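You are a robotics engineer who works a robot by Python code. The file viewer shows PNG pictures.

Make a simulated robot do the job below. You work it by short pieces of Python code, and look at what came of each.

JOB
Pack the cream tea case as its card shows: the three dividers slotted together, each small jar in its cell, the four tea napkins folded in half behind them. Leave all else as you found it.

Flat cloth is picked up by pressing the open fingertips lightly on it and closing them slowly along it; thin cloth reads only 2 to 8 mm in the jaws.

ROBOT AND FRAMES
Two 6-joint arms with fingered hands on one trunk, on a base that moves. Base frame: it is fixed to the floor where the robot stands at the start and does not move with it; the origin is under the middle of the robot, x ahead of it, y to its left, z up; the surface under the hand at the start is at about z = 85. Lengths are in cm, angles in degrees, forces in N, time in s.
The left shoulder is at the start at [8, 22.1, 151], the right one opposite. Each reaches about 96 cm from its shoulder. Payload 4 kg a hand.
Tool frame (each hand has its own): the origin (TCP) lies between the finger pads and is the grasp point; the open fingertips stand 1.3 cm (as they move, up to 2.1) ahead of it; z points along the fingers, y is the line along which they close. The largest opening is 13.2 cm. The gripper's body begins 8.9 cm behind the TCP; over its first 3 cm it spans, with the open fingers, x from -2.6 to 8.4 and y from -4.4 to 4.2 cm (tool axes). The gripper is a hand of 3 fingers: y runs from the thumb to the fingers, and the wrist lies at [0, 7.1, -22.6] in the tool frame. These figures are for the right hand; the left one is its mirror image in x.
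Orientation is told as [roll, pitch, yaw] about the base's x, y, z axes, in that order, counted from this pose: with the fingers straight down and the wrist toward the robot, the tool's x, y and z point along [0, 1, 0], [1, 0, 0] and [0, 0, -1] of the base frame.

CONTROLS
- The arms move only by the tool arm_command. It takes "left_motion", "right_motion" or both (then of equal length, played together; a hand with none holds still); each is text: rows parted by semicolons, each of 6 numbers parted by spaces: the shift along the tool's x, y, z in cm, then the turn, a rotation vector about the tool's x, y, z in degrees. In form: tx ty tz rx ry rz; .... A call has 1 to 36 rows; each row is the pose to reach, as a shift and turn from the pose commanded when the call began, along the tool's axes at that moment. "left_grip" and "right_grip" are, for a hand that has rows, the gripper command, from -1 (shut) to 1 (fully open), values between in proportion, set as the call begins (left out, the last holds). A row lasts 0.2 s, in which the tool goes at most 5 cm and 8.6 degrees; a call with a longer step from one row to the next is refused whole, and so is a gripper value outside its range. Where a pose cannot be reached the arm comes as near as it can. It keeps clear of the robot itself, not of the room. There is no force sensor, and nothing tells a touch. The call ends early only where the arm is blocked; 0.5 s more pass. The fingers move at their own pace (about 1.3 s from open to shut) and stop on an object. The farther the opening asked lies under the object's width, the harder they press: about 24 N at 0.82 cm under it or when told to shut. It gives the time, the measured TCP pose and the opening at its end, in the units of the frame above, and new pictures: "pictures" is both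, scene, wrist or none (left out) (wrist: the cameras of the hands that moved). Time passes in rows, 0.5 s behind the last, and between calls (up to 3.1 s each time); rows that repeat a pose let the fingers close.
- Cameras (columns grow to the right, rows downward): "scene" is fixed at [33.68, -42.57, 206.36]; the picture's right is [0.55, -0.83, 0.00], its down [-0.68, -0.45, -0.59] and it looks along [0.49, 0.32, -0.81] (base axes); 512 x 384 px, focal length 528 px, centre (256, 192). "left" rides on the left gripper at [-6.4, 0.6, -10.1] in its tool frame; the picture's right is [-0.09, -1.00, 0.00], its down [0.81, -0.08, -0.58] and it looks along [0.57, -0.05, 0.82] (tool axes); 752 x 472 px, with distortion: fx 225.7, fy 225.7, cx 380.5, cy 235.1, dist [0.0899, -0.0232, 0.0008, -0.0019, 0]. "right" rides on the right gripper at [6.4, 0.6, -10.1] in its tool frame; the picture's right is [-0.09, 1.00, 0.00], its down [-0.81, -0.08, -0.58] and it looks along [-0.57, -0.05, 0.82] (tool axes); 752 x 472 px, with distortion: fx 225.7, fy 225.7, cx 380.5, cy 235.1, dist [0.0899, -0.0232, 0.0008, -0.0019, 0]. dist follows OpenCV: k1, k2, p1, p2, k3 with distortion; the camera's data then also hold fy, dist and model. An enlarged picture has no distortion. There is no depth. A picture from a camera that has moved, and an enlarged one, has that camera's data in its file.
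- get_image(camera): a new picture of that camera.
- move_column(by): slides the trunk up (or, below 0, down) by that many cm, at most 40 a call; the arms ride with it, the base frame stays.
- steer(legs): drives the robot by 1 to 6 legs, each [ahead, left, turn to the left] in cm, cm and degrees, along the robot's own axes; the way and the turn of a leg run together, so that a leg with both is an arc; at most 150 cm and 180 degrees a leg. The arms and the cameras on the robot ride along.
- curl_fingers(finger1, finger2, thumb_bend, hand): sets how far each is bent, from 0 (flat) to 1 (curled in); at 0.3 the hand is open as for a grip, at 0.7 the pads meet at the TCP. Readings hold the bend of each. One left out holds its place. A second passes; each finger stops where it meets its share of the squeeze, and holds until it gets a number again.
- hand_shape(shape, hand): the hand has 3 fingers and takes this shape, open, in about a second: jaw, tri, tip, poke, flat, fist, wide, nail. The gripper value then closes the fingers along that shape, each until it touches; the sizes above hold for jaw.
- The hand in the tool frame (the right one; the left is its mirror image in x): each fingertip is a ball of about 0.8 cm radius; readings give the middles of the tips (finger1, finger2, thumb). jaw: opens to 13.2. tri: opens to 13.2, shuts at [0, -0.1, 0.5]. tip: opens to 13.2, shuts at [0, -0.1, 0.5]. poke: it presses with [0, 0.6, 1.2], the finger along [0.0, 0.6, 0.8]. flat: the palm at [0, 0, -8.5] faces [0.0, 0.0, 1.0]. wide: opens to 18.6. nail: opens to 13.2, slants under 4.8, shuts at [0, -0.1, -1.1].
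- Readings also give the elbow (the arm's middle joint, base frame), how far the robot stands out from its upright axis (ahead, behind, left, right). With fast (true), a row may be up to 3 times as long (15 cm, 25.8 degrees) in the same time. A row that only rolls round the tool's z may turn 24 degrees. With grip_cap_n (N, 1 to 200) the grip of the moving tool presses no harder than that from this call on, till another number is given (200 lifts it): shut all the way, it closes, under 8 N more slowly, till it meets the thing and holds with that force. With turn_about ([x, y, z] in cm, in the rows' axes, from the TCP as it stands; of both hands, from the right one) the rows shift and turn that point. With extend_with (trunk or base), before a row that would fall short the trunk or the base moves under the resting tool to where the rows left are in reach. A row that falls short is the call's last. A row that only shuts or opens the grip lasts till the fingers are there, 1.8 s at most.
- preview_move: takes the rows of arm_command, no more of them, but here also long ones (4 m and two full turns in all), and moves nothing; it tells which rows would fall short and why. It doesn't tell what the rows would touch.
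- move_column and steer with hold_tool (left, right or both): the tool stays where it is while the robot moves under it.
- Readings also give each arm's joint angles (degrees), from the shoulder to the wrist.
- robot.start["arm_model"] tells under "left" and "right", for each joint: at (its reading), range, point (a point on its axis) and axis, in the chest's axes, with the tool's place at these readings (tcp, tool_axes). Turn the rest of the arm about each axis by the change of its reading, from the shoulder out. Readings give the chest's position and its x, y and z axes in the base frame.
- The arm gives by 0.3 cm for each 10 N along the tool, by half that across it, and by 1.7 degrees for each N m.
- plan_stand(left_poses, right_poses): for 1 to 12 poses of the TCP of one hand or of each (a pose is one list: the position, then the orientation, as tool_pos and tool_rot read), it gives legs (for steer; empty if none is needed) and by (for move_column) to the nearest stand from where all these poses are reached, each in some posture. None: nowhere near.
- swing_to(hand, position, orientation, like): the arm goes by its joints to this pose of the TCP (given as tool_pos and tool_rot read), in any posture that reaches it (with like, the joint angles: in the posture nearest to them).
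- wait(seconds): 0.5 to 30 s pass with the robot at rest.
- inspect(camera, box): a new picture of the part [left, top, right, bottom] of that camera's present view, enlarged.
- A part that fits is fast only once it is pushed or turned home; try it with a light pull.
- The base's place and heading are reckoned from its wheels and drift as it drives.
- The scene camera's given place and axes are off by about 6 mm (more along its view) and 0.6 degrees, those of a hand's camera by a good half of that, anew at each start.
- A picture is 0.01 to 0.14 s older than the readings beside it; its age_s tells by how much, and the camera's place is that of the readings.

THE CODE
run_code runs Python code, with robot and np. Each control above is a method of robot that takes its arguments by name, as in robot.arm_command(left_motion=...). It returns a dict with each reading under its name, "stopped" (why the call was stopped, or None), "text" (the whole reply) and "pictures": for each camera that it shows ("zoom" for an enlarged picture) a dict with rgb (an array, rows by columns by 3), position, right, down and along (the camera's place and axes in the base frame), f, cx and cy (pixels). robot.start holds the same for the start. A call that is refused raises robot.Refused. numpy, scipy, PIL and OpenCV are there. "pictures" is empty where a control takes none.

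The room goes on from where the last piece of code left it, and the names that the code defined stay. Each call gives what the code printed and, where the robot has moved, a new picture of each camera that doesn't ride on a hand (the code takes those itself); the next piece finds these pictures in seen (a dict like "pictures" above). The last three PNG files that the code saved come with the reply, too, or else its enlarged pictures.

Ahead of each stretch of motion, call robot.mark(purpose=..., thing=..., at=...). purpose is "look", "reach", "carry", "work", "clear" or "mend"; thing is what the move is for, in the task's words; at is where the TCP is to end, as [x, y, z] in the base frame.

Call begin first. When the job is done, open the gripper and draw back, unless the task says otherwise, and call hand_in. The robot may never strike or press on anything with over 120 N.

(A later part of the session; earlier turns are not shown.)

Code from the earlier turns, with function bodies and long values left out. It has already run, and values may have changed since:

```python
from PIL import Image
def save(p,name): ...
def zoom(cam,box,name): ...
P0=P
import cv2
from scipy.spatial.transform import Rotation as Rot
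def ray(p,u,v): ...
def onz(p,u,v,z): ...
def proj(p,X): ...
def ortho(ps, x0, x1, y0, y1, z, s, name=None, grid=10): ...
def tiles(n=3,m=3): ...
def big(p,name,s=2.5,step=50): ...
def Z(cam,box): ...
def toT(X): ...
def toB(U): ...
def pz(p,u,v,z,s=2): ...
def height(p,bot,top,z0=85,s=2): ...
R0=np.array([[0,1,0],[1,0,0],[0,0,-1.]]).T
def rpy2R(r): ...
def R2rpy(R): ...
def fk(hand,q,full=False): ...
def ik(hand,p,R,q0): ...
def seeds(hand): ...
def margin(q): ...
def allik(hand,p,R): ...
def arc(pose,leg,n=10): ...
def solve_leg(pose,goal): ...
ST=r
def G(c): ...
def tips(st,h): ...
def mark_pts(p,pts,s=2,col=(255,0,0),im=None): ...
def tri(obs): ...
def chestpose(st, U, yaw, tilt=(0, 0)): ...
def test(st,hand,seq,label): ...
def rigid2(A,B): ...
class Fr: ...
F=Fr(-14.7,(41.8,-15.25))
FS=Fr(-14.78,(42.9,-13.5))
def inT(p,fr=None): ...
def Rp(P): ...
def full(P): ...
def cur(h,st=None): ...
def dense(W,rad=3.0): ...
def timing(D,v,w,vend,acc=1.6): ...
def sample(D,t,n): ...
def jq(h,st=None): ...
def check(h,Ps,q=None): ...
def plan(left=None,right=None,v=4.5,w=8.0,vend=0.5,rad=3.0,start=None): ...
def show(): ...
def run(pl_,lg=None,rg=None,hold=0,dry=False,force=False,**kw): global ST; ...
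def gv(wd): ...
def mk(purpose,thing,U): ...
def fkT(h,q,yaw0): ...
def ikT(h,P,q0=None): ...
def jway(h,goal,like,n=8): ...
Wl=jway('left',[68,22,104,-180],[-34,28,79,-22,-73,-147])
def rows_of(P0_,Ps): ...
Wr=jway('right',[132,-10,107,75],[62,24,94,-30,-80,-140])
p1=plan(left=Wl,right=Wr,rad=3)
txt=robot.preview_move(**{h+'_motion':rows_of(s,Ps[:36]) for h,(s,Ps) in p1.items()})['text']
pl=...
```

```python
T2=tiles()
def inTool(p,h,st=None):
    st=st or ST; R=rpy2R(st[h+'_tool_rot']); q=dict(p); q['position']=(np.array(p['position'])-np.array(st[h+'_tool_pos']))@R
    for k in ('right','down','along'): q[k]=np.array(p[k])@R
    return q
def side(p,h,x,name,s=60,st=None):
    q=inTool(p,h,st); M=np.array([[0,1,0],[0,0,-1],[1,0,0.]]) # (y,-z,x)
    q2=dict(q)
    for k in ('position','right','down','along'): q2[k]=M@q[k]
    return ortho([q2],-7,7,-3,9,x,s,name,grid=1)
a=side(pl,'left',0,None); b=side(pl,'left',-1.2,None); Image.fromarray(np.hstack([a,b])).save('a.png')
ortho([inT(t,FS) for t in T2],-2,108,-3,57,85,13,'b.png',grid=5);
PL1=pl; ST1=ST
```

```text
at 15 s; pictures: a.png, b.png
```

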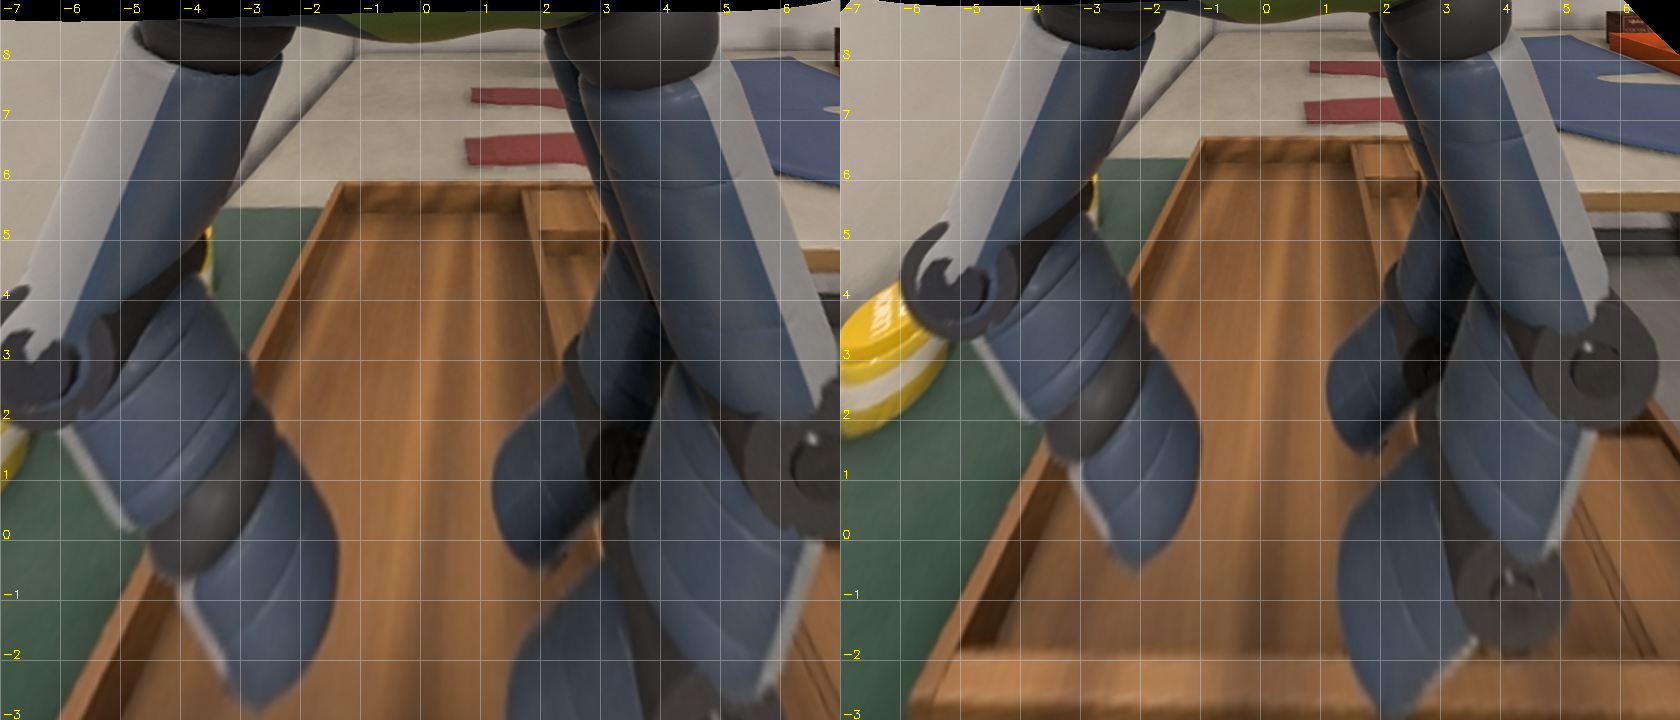

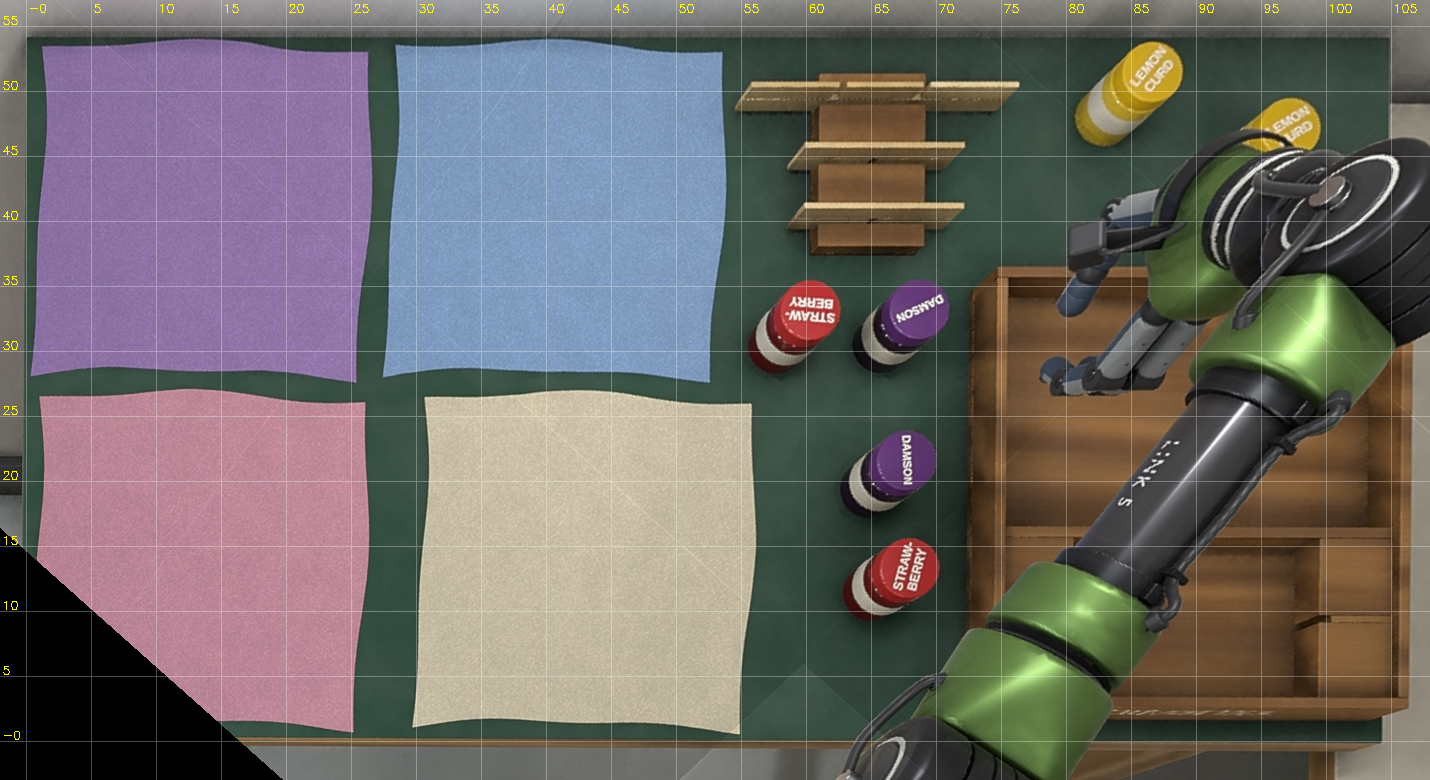

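```python
zh=Z('scene',[290,105,375,175]); big(zh,'a.png',2)
zl=Z('left',[400,190,620,420]); big(zl,'b.png',1.5)
zw=Z('scene',[40,335,125,384]); 
zw2=Z('scene',[300,40,385,104]); 
Image.fromarray(np.hstack([zw['rgb'],zw2['rgb']])).save('c.png')
```

```text
at 15 s; pictures: a.png, b.png, c.png
```

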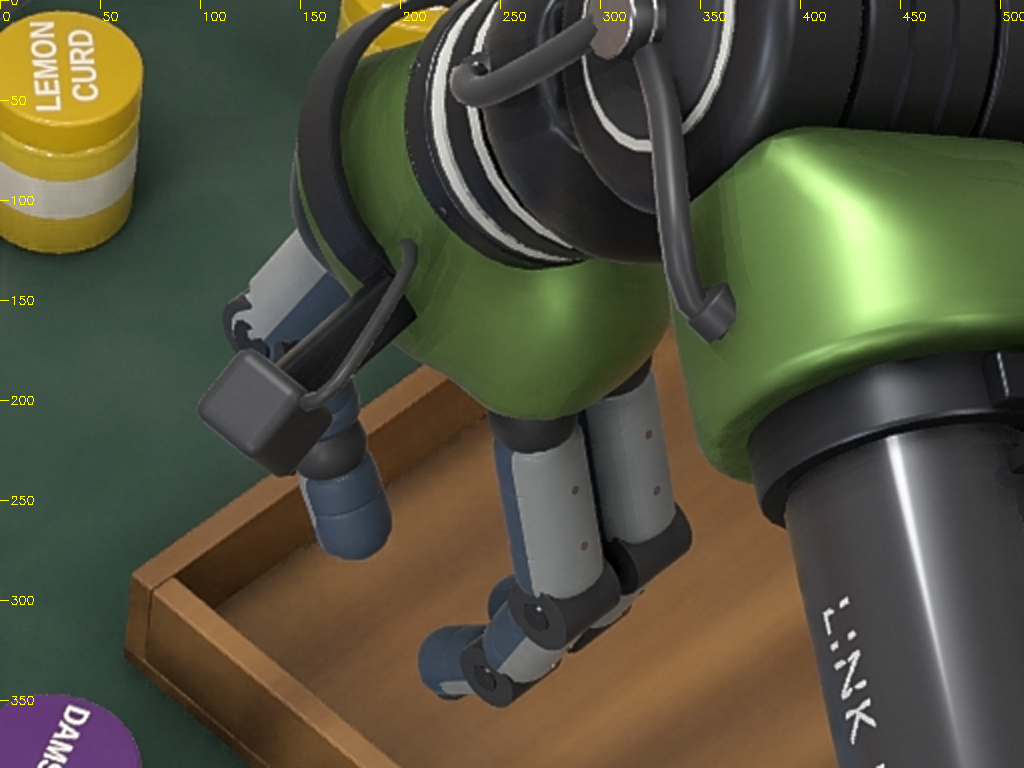

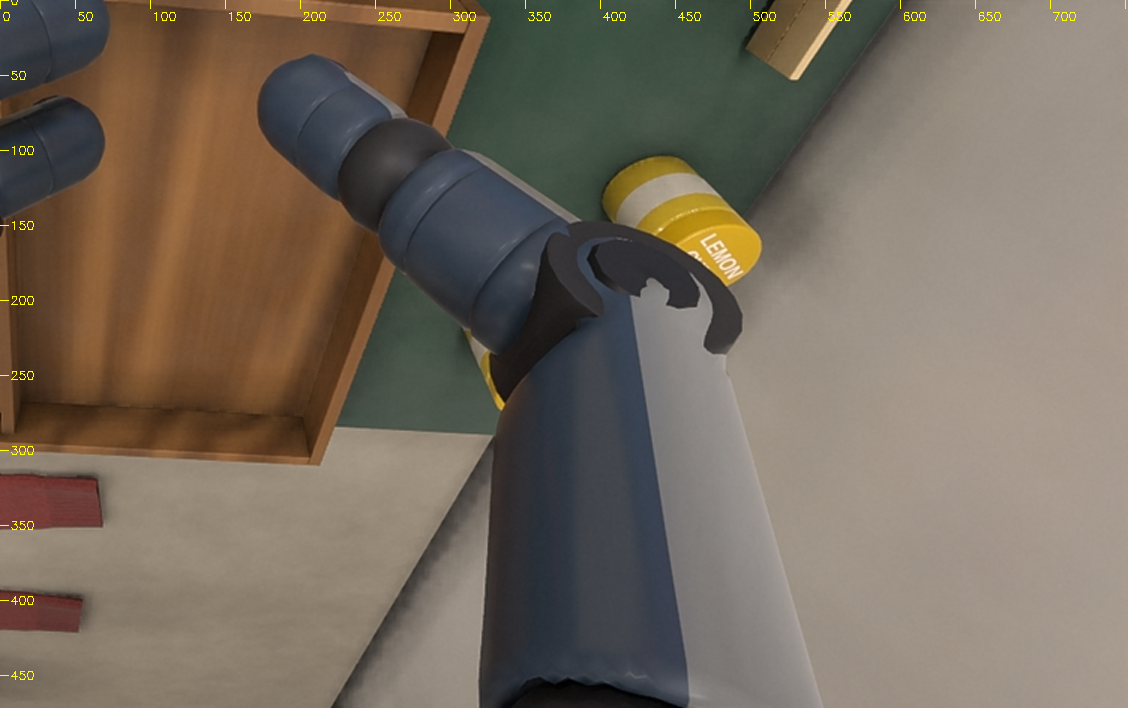

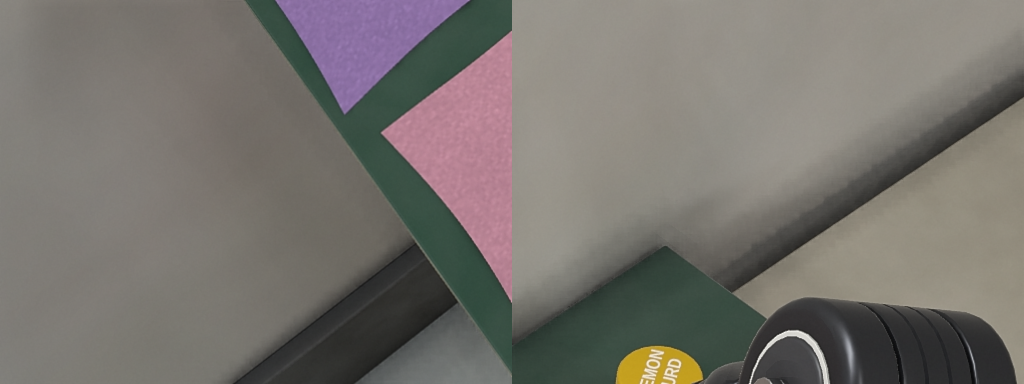

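```python
def px(u,v,s): return ((u+.5)/s-.5,(v+.5)/s-.5)
B=FS.T(onz(zw,458,303,0)); print('skirting foot',B)
zwT=inT(zw,FS); o,d=ray(zwT,422,252); X=o+d*(B[1]-o[1])/d[1]; print('top',X); print('wall',onz(zwT,415,245,X[2]))
# scene zoom in the tool frame, shifted so that the thumb tip agrees
zs=inT(zh,FS); zs['position']=F.B(zs['position'])
for k in ('right','down','along'): zs[k]=F.R@zs[k]
zs=inTool(zs,'left'); zl_=inTool(zl,'left')
o,d=ray(zs,*px(355,522,2)); t=np.array([0.05,-2.15,0.38]); off=(t-o)-d*((t-o)@d); print('off',off); zs['position']=zs['position']+off
print('thumb tip',tri([(zs,*px(355,522,2)),(zl_,*px(311,106,1.5))]))
print('knuckle',tri([(zs,*px(254,325,2)),(zl_,*px(643,272,1.5))]))
plt_=inTool(PL1,'left')
print('finger knuckle',tri([(zs,*px(537,616,2)),(plt_,232,232)]),'dip',tri([(zs,*px(487,677,2)),(plt_,303,191)]))
o,d=ray(zl_,*px(741,322,1.5))
for x in [-1.0,-1.2,-1.4]: print(o+d*(x-o[0])/d[0])
```

```text
skirting foot [ 0.44 53.37  0.  ]
top [ 0.4  53.37 10.18]
wall [ 0.31 54.02 10.18]
off [ 0.11 -0.05 -0.1 ]
thumb tip (array([ 0.07, -2.3 ,  0.66]), [0.15, 0.15])
knuckle (array([-0.29, -5.85, -3.47]), [0.21, 0.21])
finger knuckle (array([-2.11,  4.79, -4.22]), [0.07, 0.07]) dip (array([-2.03,  3.66, -0.91]), [0.14, 0.14])
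[-1.   -6.08 -4.68]
[-1.2  -5.83 -4.87]
[-1.4  -5.59 -5.07]
at 15 s; pictures: none, as the robot has not moved
```

```python
mk('reach','long divider',[64.8,41.5,99])
ST=robot.steer(legs=[[19.7,3.4,-0.4]]); show()
ST=robot.move_column(by=-4.5); show()
print(F.T(ST['robot x, y, heading'][:2]+[0]),ST['robot x, y, heading'][2]-F.th,ST['chest position'])
def snap(h,boxes=()):
    p=G(h); d=dict(h=h,st=ST,p=p,z=[Z(h,b) for b in boxes]); return d
V1=snap('left',[[230,0,480,157],[330,0,580,157],[330,100,580,257],[130,100,380,257]]); save(V1['p'],'a.png')
ortho([inT(V1['p'])],50,108,-2,56,87.75,16,'b.png',grid=5);
```

```text
t 17.9 stopped None | L [  64.75   41.8   104.   -180.      0.3     0.1 ] 2.58 | R [128.64   9.45 106.87  74.7    0.     0.  ] 2.58
t 19.3 stopped None | L [  64.69   41.84   99.51 -180.      0.3     0.1 ] 2.58 | R [128.54   9.58 102.44  74.8   -0.03  -0.1 ] 2.58
[ 56.81 -18.62   0.  ] 90.8 [92.74, -46.01, 146.65]
at 19 s; pictures: scene, a.png, b.png
```

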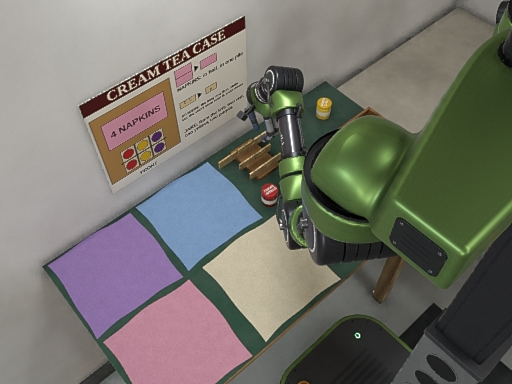

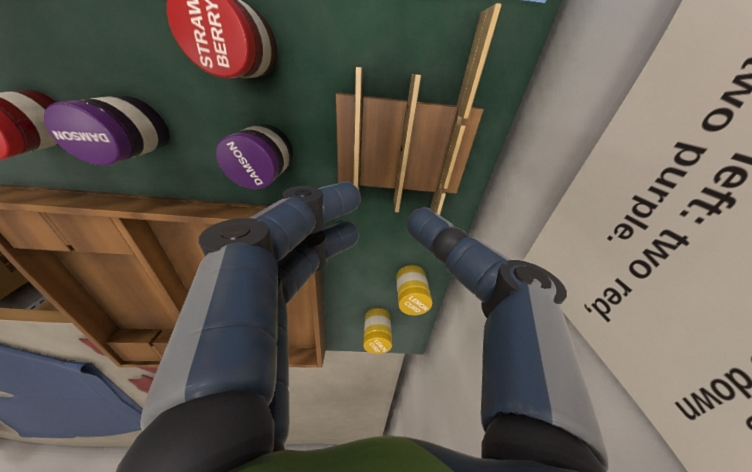

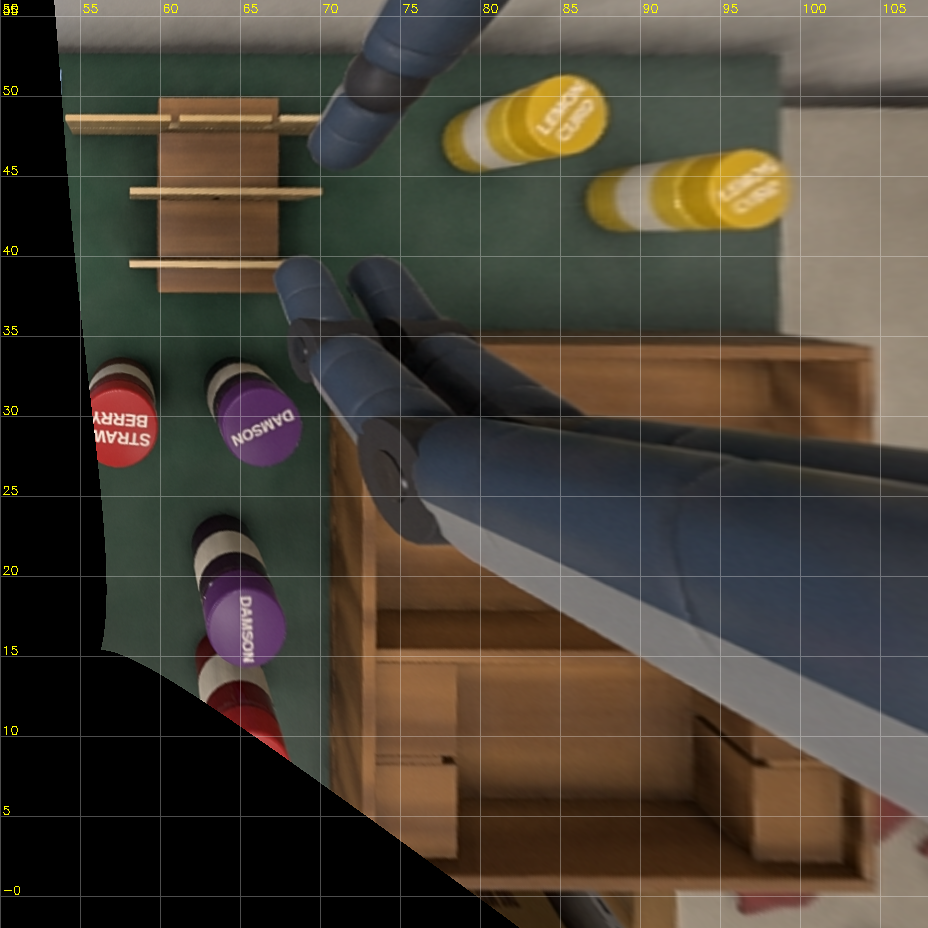

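```python
mk('reach','long divider',[57.6,48.6,87.4])
run(plan(left=[[57.6,47.7,91.0,-180,12,0]],v=3.5),lg=gv(1.4))
V2=snap('left',[[250,0,500,157],[250,90,500,247],[400,150,650,307]]); save(V2['p'],'a.png')
def stack(ims,name,axis=0):
    ims=[i['rgb'] if isinstance(i,dict) else i for i in ims]; Image.fromarray(np.concatenate(ims,axis)).save(name)
def views(V): return [inT(V['p'])]+[inT(z) for z in V['z']]
stack([ortho(views(V),52,76,36,55,87.75,40,grid=1) for V in (V1,V2)],'b.png',1)
print(ST['left_fingertips'])
```

```text
t 21.0 stopped None | L [  57.62   47.73   90.94 -180.     12.      0.  ] 1.38 | R [128.57   9.62 102.39  74.8   -0.1    0.03] 2.58
[[-1.22, 1.44, 0.55], [1.13, 1.49, 0.52], [0.04, -1.55, 0.49]]
at 21 s; pictures: scene, a.png, b.png
```

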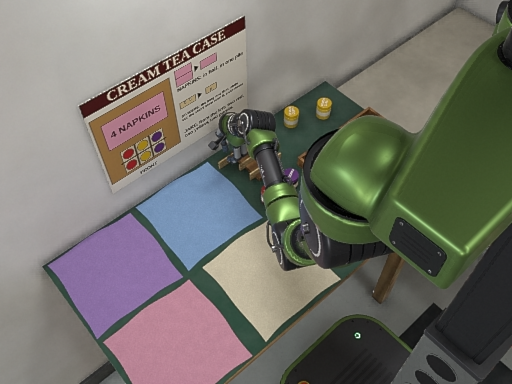

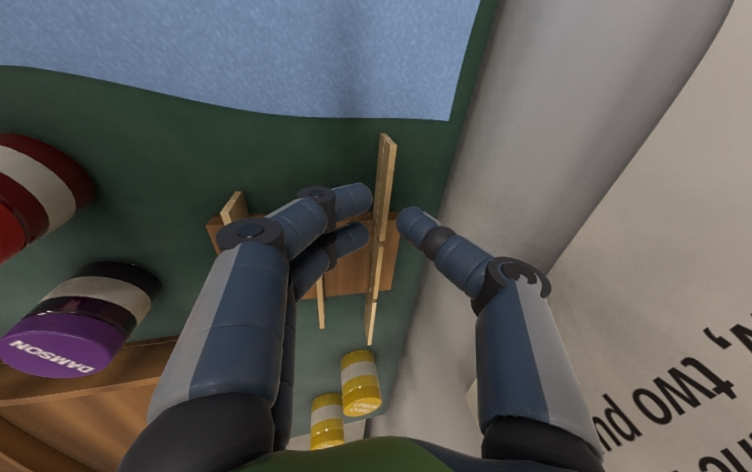

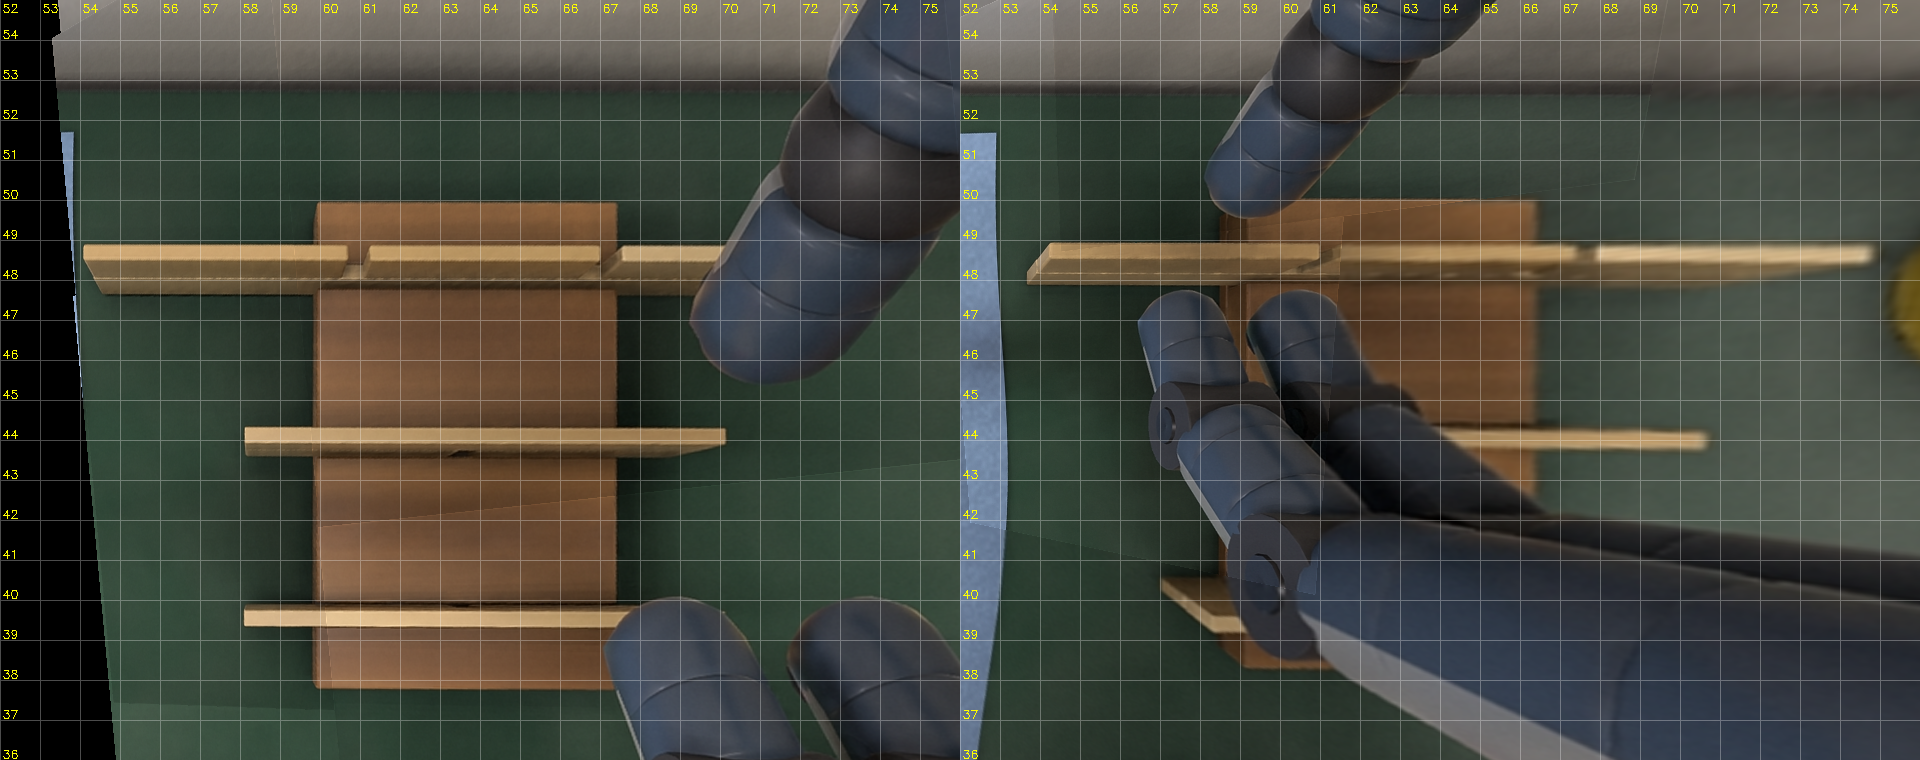

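```python
def circle(p,c,r,n=72):
    o=np.array(p['position']); d=c-o; L=np.linalg.norm(d); d=d/L
    a=np.array(p['right'])-d*(np.array(p['right'])@d); a/=np.linalg.norm(a); b=np.cross(d,a)
    th=np.linspace(0,2*np.pi,n,endpoint=False); s=r/L
    return o+d*L*(1-s*s)+r*np.sqrt(1-s*s)*(np.outer(np.cos(th),a)+np.outer(np.sin(th),b))
def draw(p,polys,s=2,col=(255,0,0),im=None,dots=False):
    if im is None: im=cv2.resize(np.ascontiguousarray(p['rgb']),None,fx=s,fy=s,interpolation=cv2.INTER_CUBIC)
    for P in polys:
        uv=((proj(p,np.array(P,float))+.5)*s-.5)
        if dots:
            for q in uv: cv2.circle(im,(int(round(q[0])),int(round(q[1]))),1,col,-1)
        else: cv2.polylines(im,[np.round(uv*16).astype(np.int32)],False,col,1,cv2.LINE_AA,4)
    return im
def nomtips(wd): return np.array([[-1.2,wd/2+0.8,.5],[1.2,wd/2+0.8,.5],[0,-wd/2-0.87,.4]])
zt_=Z('left',[315,160,445,270]); V2['z'].append(zt_)
q=inTool(zt_,'left'); print(q['position'])
Image.fromarray(draw(q,[circle(q,c,0.8) for c in nomtips(1.38)],dots=True)).save('a.png')
q=inTool(P0['left'],'left',robot.start); print(q['position'],q['right'],q['along'])
Image.fromarray(draw(q,[circle(q,c,0.8,24) for c in nomtips(13.18)],s=4,dots=True)[600:1100,750:2300]).save('b.png')
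```

```text
[ -6.55   0.72 -10.04]
[ -6.51   0.47 -10.1 ] [-0.09 -1.   -0.  ] [ 0.57 -0.05  0.82]
at 21 s; pictures: a.png, b.png
```

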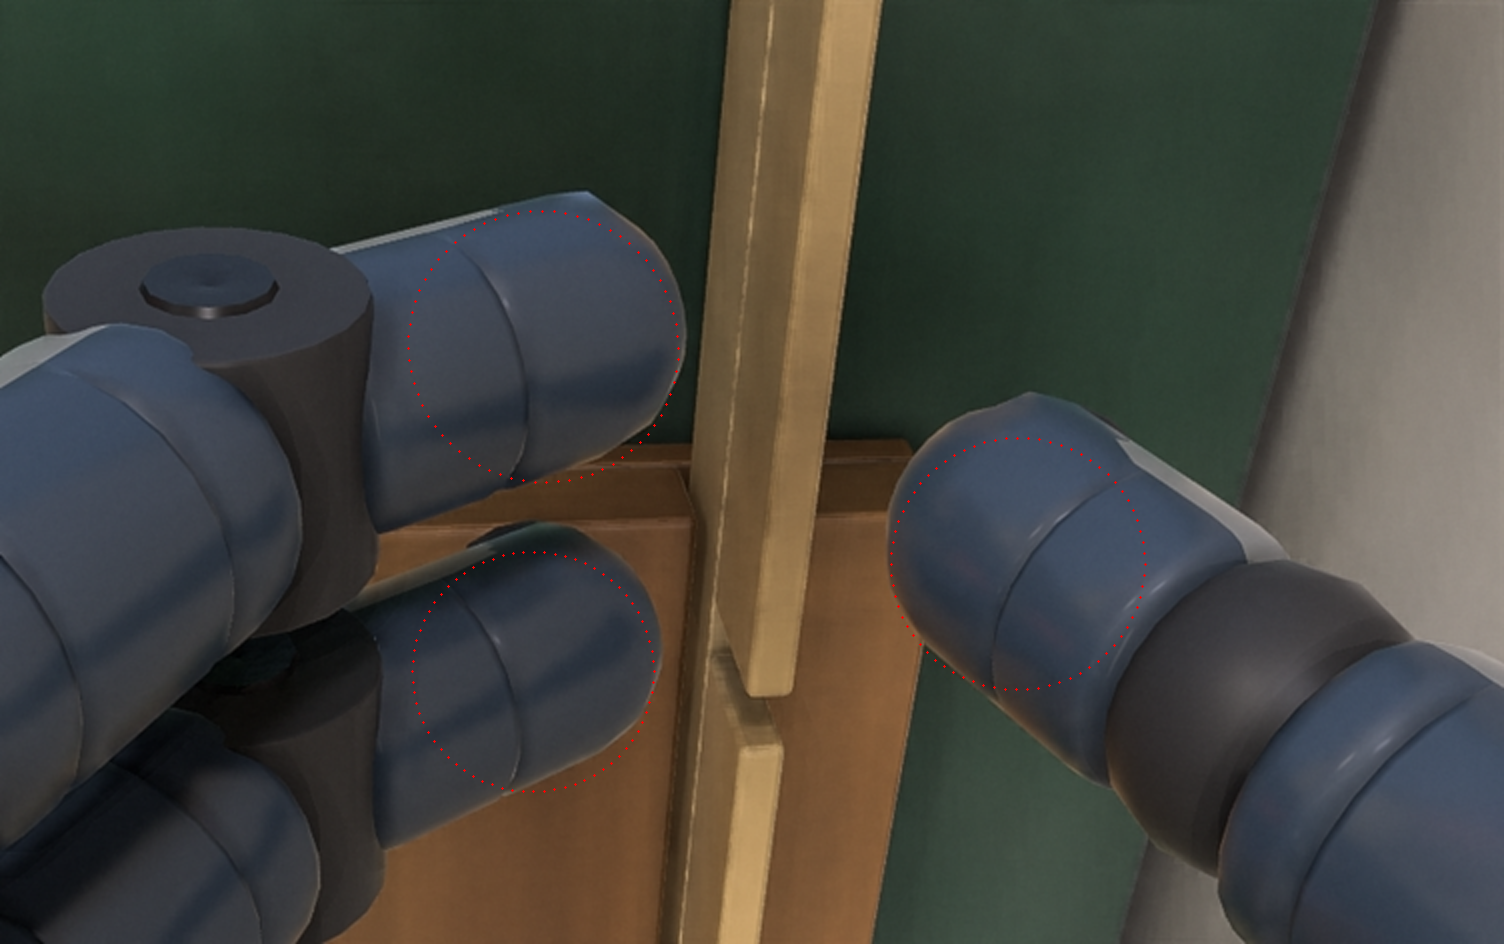

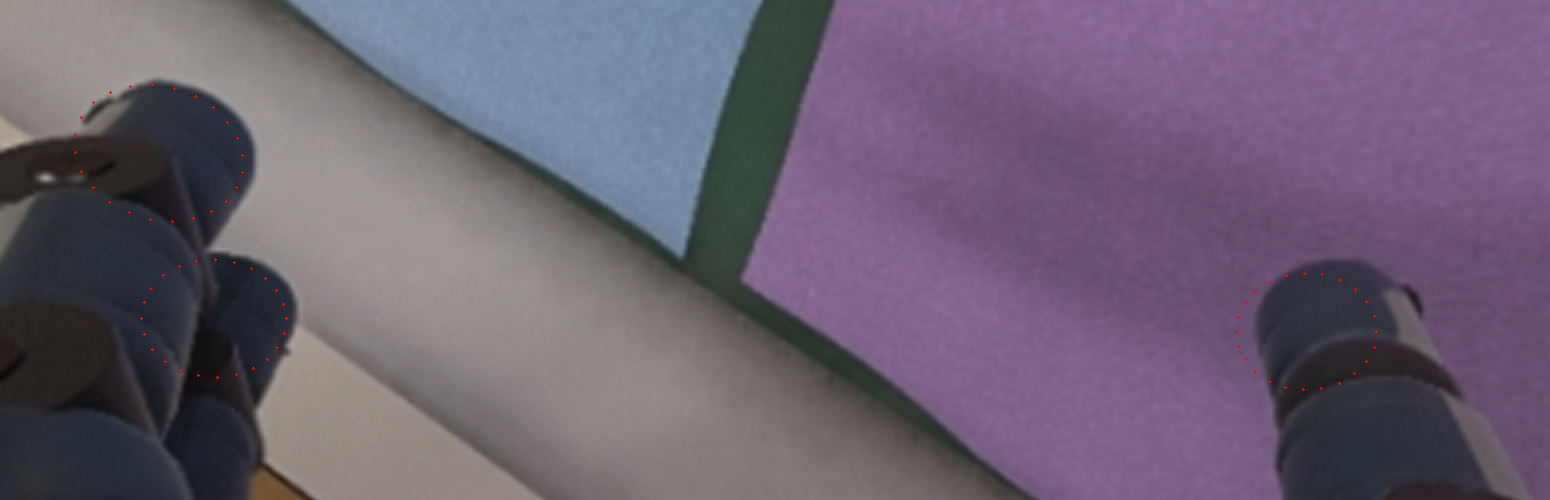

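```python
np.set_printoptions(precision=3,suppress=True,linewidth=150)
r=robot.get_image(camera='left'); print([k for k in r]); print(r['text'])
print(ST['left_tool_pos'],ST['left_tool_rot'],ST['clock'])
for p,st in [(P0['left'],robot.start),(PL1,ST1),(V1['p'],V1['st']),(V2['p'],V2['st']),(r['pictures']['left'],ST)]:
    q=inTool(p,'left',st); print(p['position'],q['position'],q['right'],q['along'])
print([z['position'] for z in V2['z']])
```

```text
['stopped', 'text', 'taken', 'pictures']
taken
[109.65, 16.3, 90.94] [0.0, 12.0, -104.7] 21.0
[ 68.39  15.56 107.01] [ -6.508   0.472 -10.096] [-0.091 -0.996 -0.001] [ 0.573 -0.053  0.818]
[106.74 -10.52 114.02] [ -6.553   0.677 -10.032] [-0.091 -0.996 -0.   ] [ 0.572 -0.052  0.818]
[108.49   9.74 109.53] [ -6.543   0.688 -10.012] [-0.091 -0.996 -0.   ] [ 0.573 -0.053  0.818]
[102.61  15.26 100.61] [ -6.546   0.721 -10.039] [-0.091 -0.996 -0.001] [ 0.573 -0.053  0.818]
[102.61  15.26 100.61] [ -6.546   0.721 -10.039] [-0.091 -0.996 -0.001] [ 0.573 -0.053  0.818]
[array([102.61,  15.26, 100.61]), array([102.61,  15.26, 100.61]), array([102.61,  15.26, 100.61]), array([102.61,  15.26, 100.61])]
at 21 s; pictures: none, as the robot has not moved
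```

```python
def tri_rays(rs):
    A=np.zeros((3,3));b=np.zeros(3);Ms=[]
    for o,d in rs:
        d=d/np.linalg.norm(d); M=np.eye(3)-np.outer(d,d); A+=M;b+=M@o; Ms.append((o,M))
    X=np.linalg.solve(A,b); return X,[round(float(np.linalg.norm(M@(X-o))),3) for o,M in Ms]
def oray(V,u,v,x0,y1,z,s):
    o=F.T(V['p']['position']); return o,np.array([x0+u/s,y1-v/s,z])-o
pairs={'Lend':((84,245),(91,243)),'s1l':((347,245),(359,244)),'s1r':((370,246),(380,244)),'s2l':((600,246),(613,245)),'s2r':((622,247),(637,245)),'sh1R':((725,430),(747,432)),'sh2L':((244,626),(255,632)),'rackBR':((617,204),(577,201)),'napkin':((73,133),(36,133))}
for k,(a,b) in pairs.items(): print(k,*tri_rays([oray(V1,*a,52,55,87.75,40),oray(V2,*b,52,55,87.75,40)]))
for z in [85,85.2]:
    print('wall foot',[ (lambda o,d:o+d*(z-o[2])/d[2])(*oray(V,200,y,52,55,87.75,40)) for V,y in ((V1,90),(V2,93))])
    print('div foot',[ (lambda o,d:o+d*(z-o[2])/d[2])(*oray(V,x,y,52,55,87.75,40)) for V,x,y in ((V1,103,294),(V2,67,283))])
```

```text
Lend [54.173 48.772 88.135] [0.033, 0.033]
s1l [60.626 48.74  88.193] [0.022, 0.022]
s1r [61.204 48.759 88.102] [0.032, 0.032]
s2l [66.857 48.743 88.112] [0.021, 0.021]
s2r [67.385 48.718 88.149] [0.033, 0.033]
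sh1R [69.841 44.202 88.286] [0.031, 0.031]
sh2L [58.107 39.396 88.212] [0.011, 0.011]
rackBR [67.993 50.464 86.426] [0.027, 0.027]
napkin [53.282 53.028 85.067] [0.045, 0.045]
wall foot [array([56.853, 54.222, 85.   ]), array([58.266, 54.329, 85.   ])]
div foot [array([54.122, 48.478, 85.   ]), array([54.23 , 48.563, 85.   ])]
wall foot [array([56.864, 54.115, 85.2  ]), array([58.174, 54.208, 85.2  ])]
div foot [array([54.155, 48.417, 85.2  ]), array([54.19 , 48.516, 85.2  ])]
at 21 s; pictures: none, as the robot has not moved
```

```python
np.set_printoptions(precision=2,suppress=True,linewidth=150)
run(plan(left=[[57.4,48.3,89.8,-180,12,0],[57.4,48.42,87.75,-180,12,0]],v=1.5,rad=0.8))
V3=snap('left',[[315,160,445,270]]); save(V3['p'],'a.png'); save(V3['z'][0],'b.png')
```

```text
t 22.1 stopped None | L [  57.38   48.42   87.81 -180.     12.1     0.  ] 1.38 | R [128.59   9.56 102.39  74.8   -0.1    0.03] 2.58
at 22 s; pictures: scene, a.png, b.png
```

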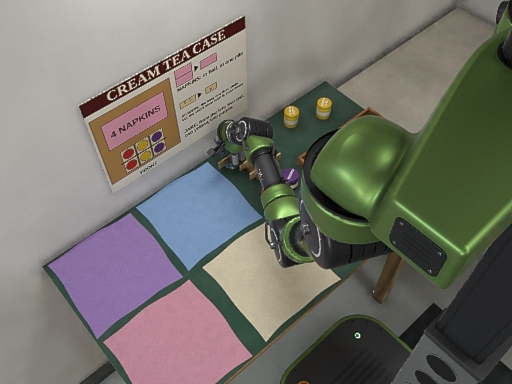

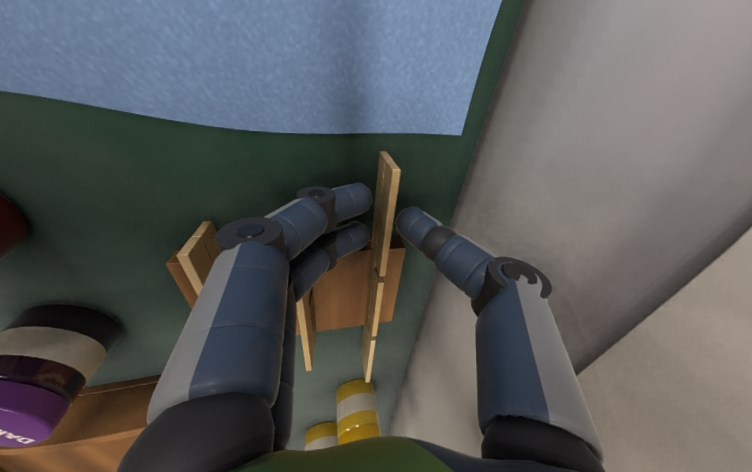

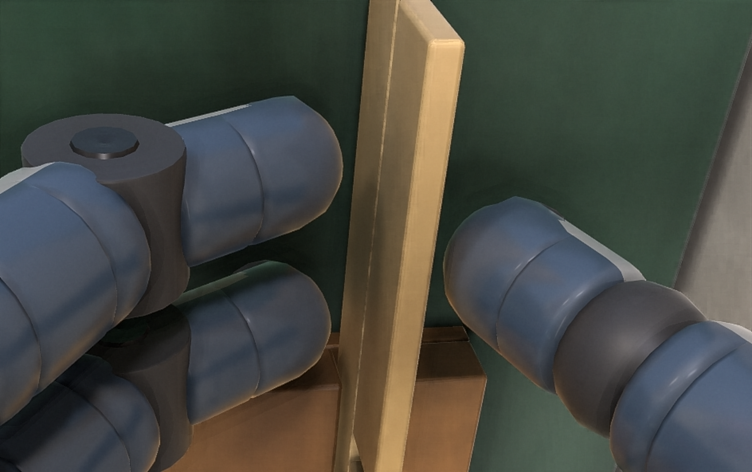

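```python
def grip(h,g,rows=1,**kw):
    global ST
    ST=robot.arm_command(**{h+'_motion':';'.join(['0 0 0 0 0 0']*rows),h+'_grip':float(g)},**kw); show(); print(ST[h+'_fingertips'])
grip('left',-1,grip_cap_n=10)
V4=snap('left',[[315,140,445,250]]); save(V4['z'][0],'a.png')
```

```text
t 24.0 stopped None | L [  57.39   48.38   87.77 -180.     12.1     0.  ] 0.14 | R [128.6    9.57 102.39  74.8   -0.1    0.03] 2.58
[[-1.16, 0.81, 0.49], [1.24, 0.8, 0.5], [-0.04, -0.95, 0.34]]
at 24 s; pictures: scene, a.png
```

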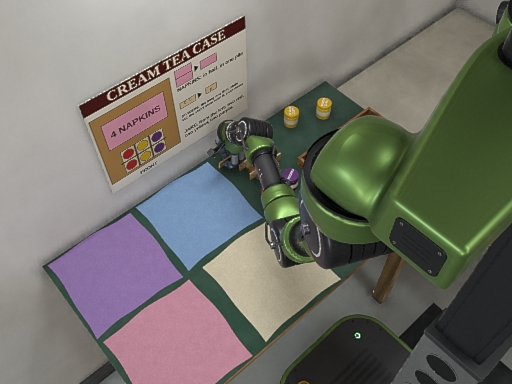

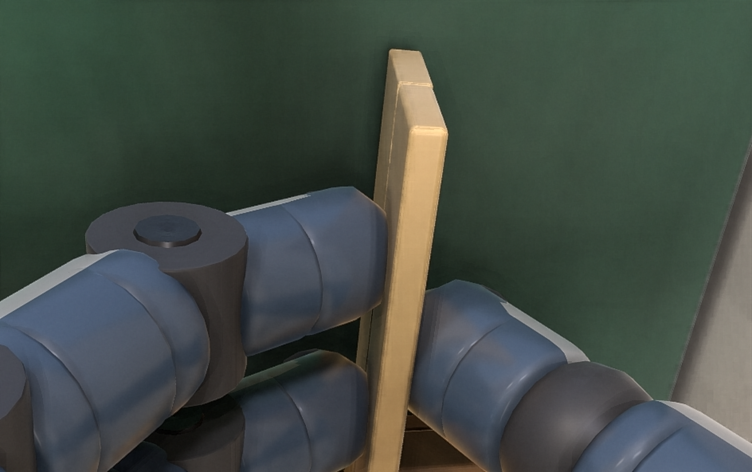

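```python
mk('carry','long divider',[80.8,8.3,88.0])
run(plan(left=[[57.4,48.2,89.8,-180,12,0],[57.6,47.2,93.5,-180,9,0]],v=2.0,rad=1))
V5=snap('left',[[315,140,445,250],[315,230,445,400]]); save(V5['p'],'a.png'); stack(V5['z'],'b.png')
```

```text
t 25.3 stopped None | L [  57.6    47.34   93.52 -180.01    9.1    -0.1 ] 0.14 | R [128.61   9.58 102.38  74.8   -0.1    0.03] 2.58
at 25 s; pictures: scene, a.png, b.png
```

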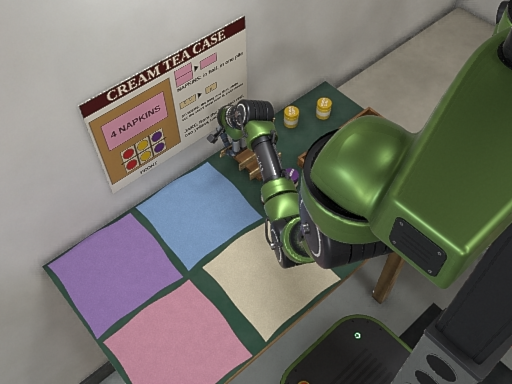

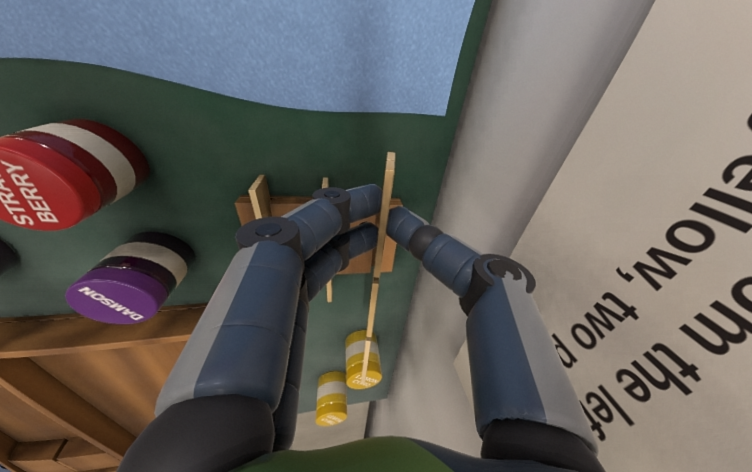

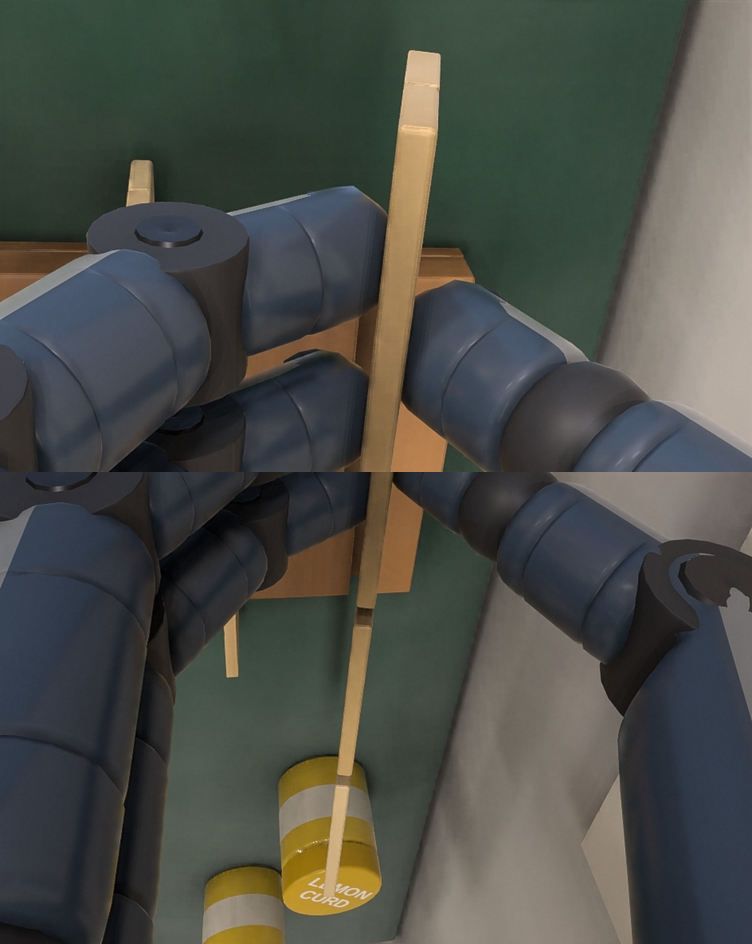

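```python
p=plan(left=[[61,40,96,-180,5,0],[79,13,95.5,-180,-3,0],[80.7,8.5,92.0,-180,-4,0]],v=4.2,rad=5)
print(check('left',p['left'][1]))
run(p)
V6=snap('left',[[315,130,445,240],[315,230,445,400]]); save(V6['p'],'a.png'); big(V6['z'][0],'b.png',2); big(V6['z'][1],'c.png',2)
```

```text
{'margin': np.float64(23.3), 'err': np.float64(0.0), 'jump': 5, 'q': array([ -75.,   15.,   88.,  -35.,  -91., -110.])}
t 28.8 stopped None | L [  80.7     8.41   92.17 -179.91   -4.3     0.29] 0.14 | R [128.6    9.58 102.39  74.8   -0.1    0.03] 2.58
at 29 s; pictures: scene, a.png, b.png, c.png
```

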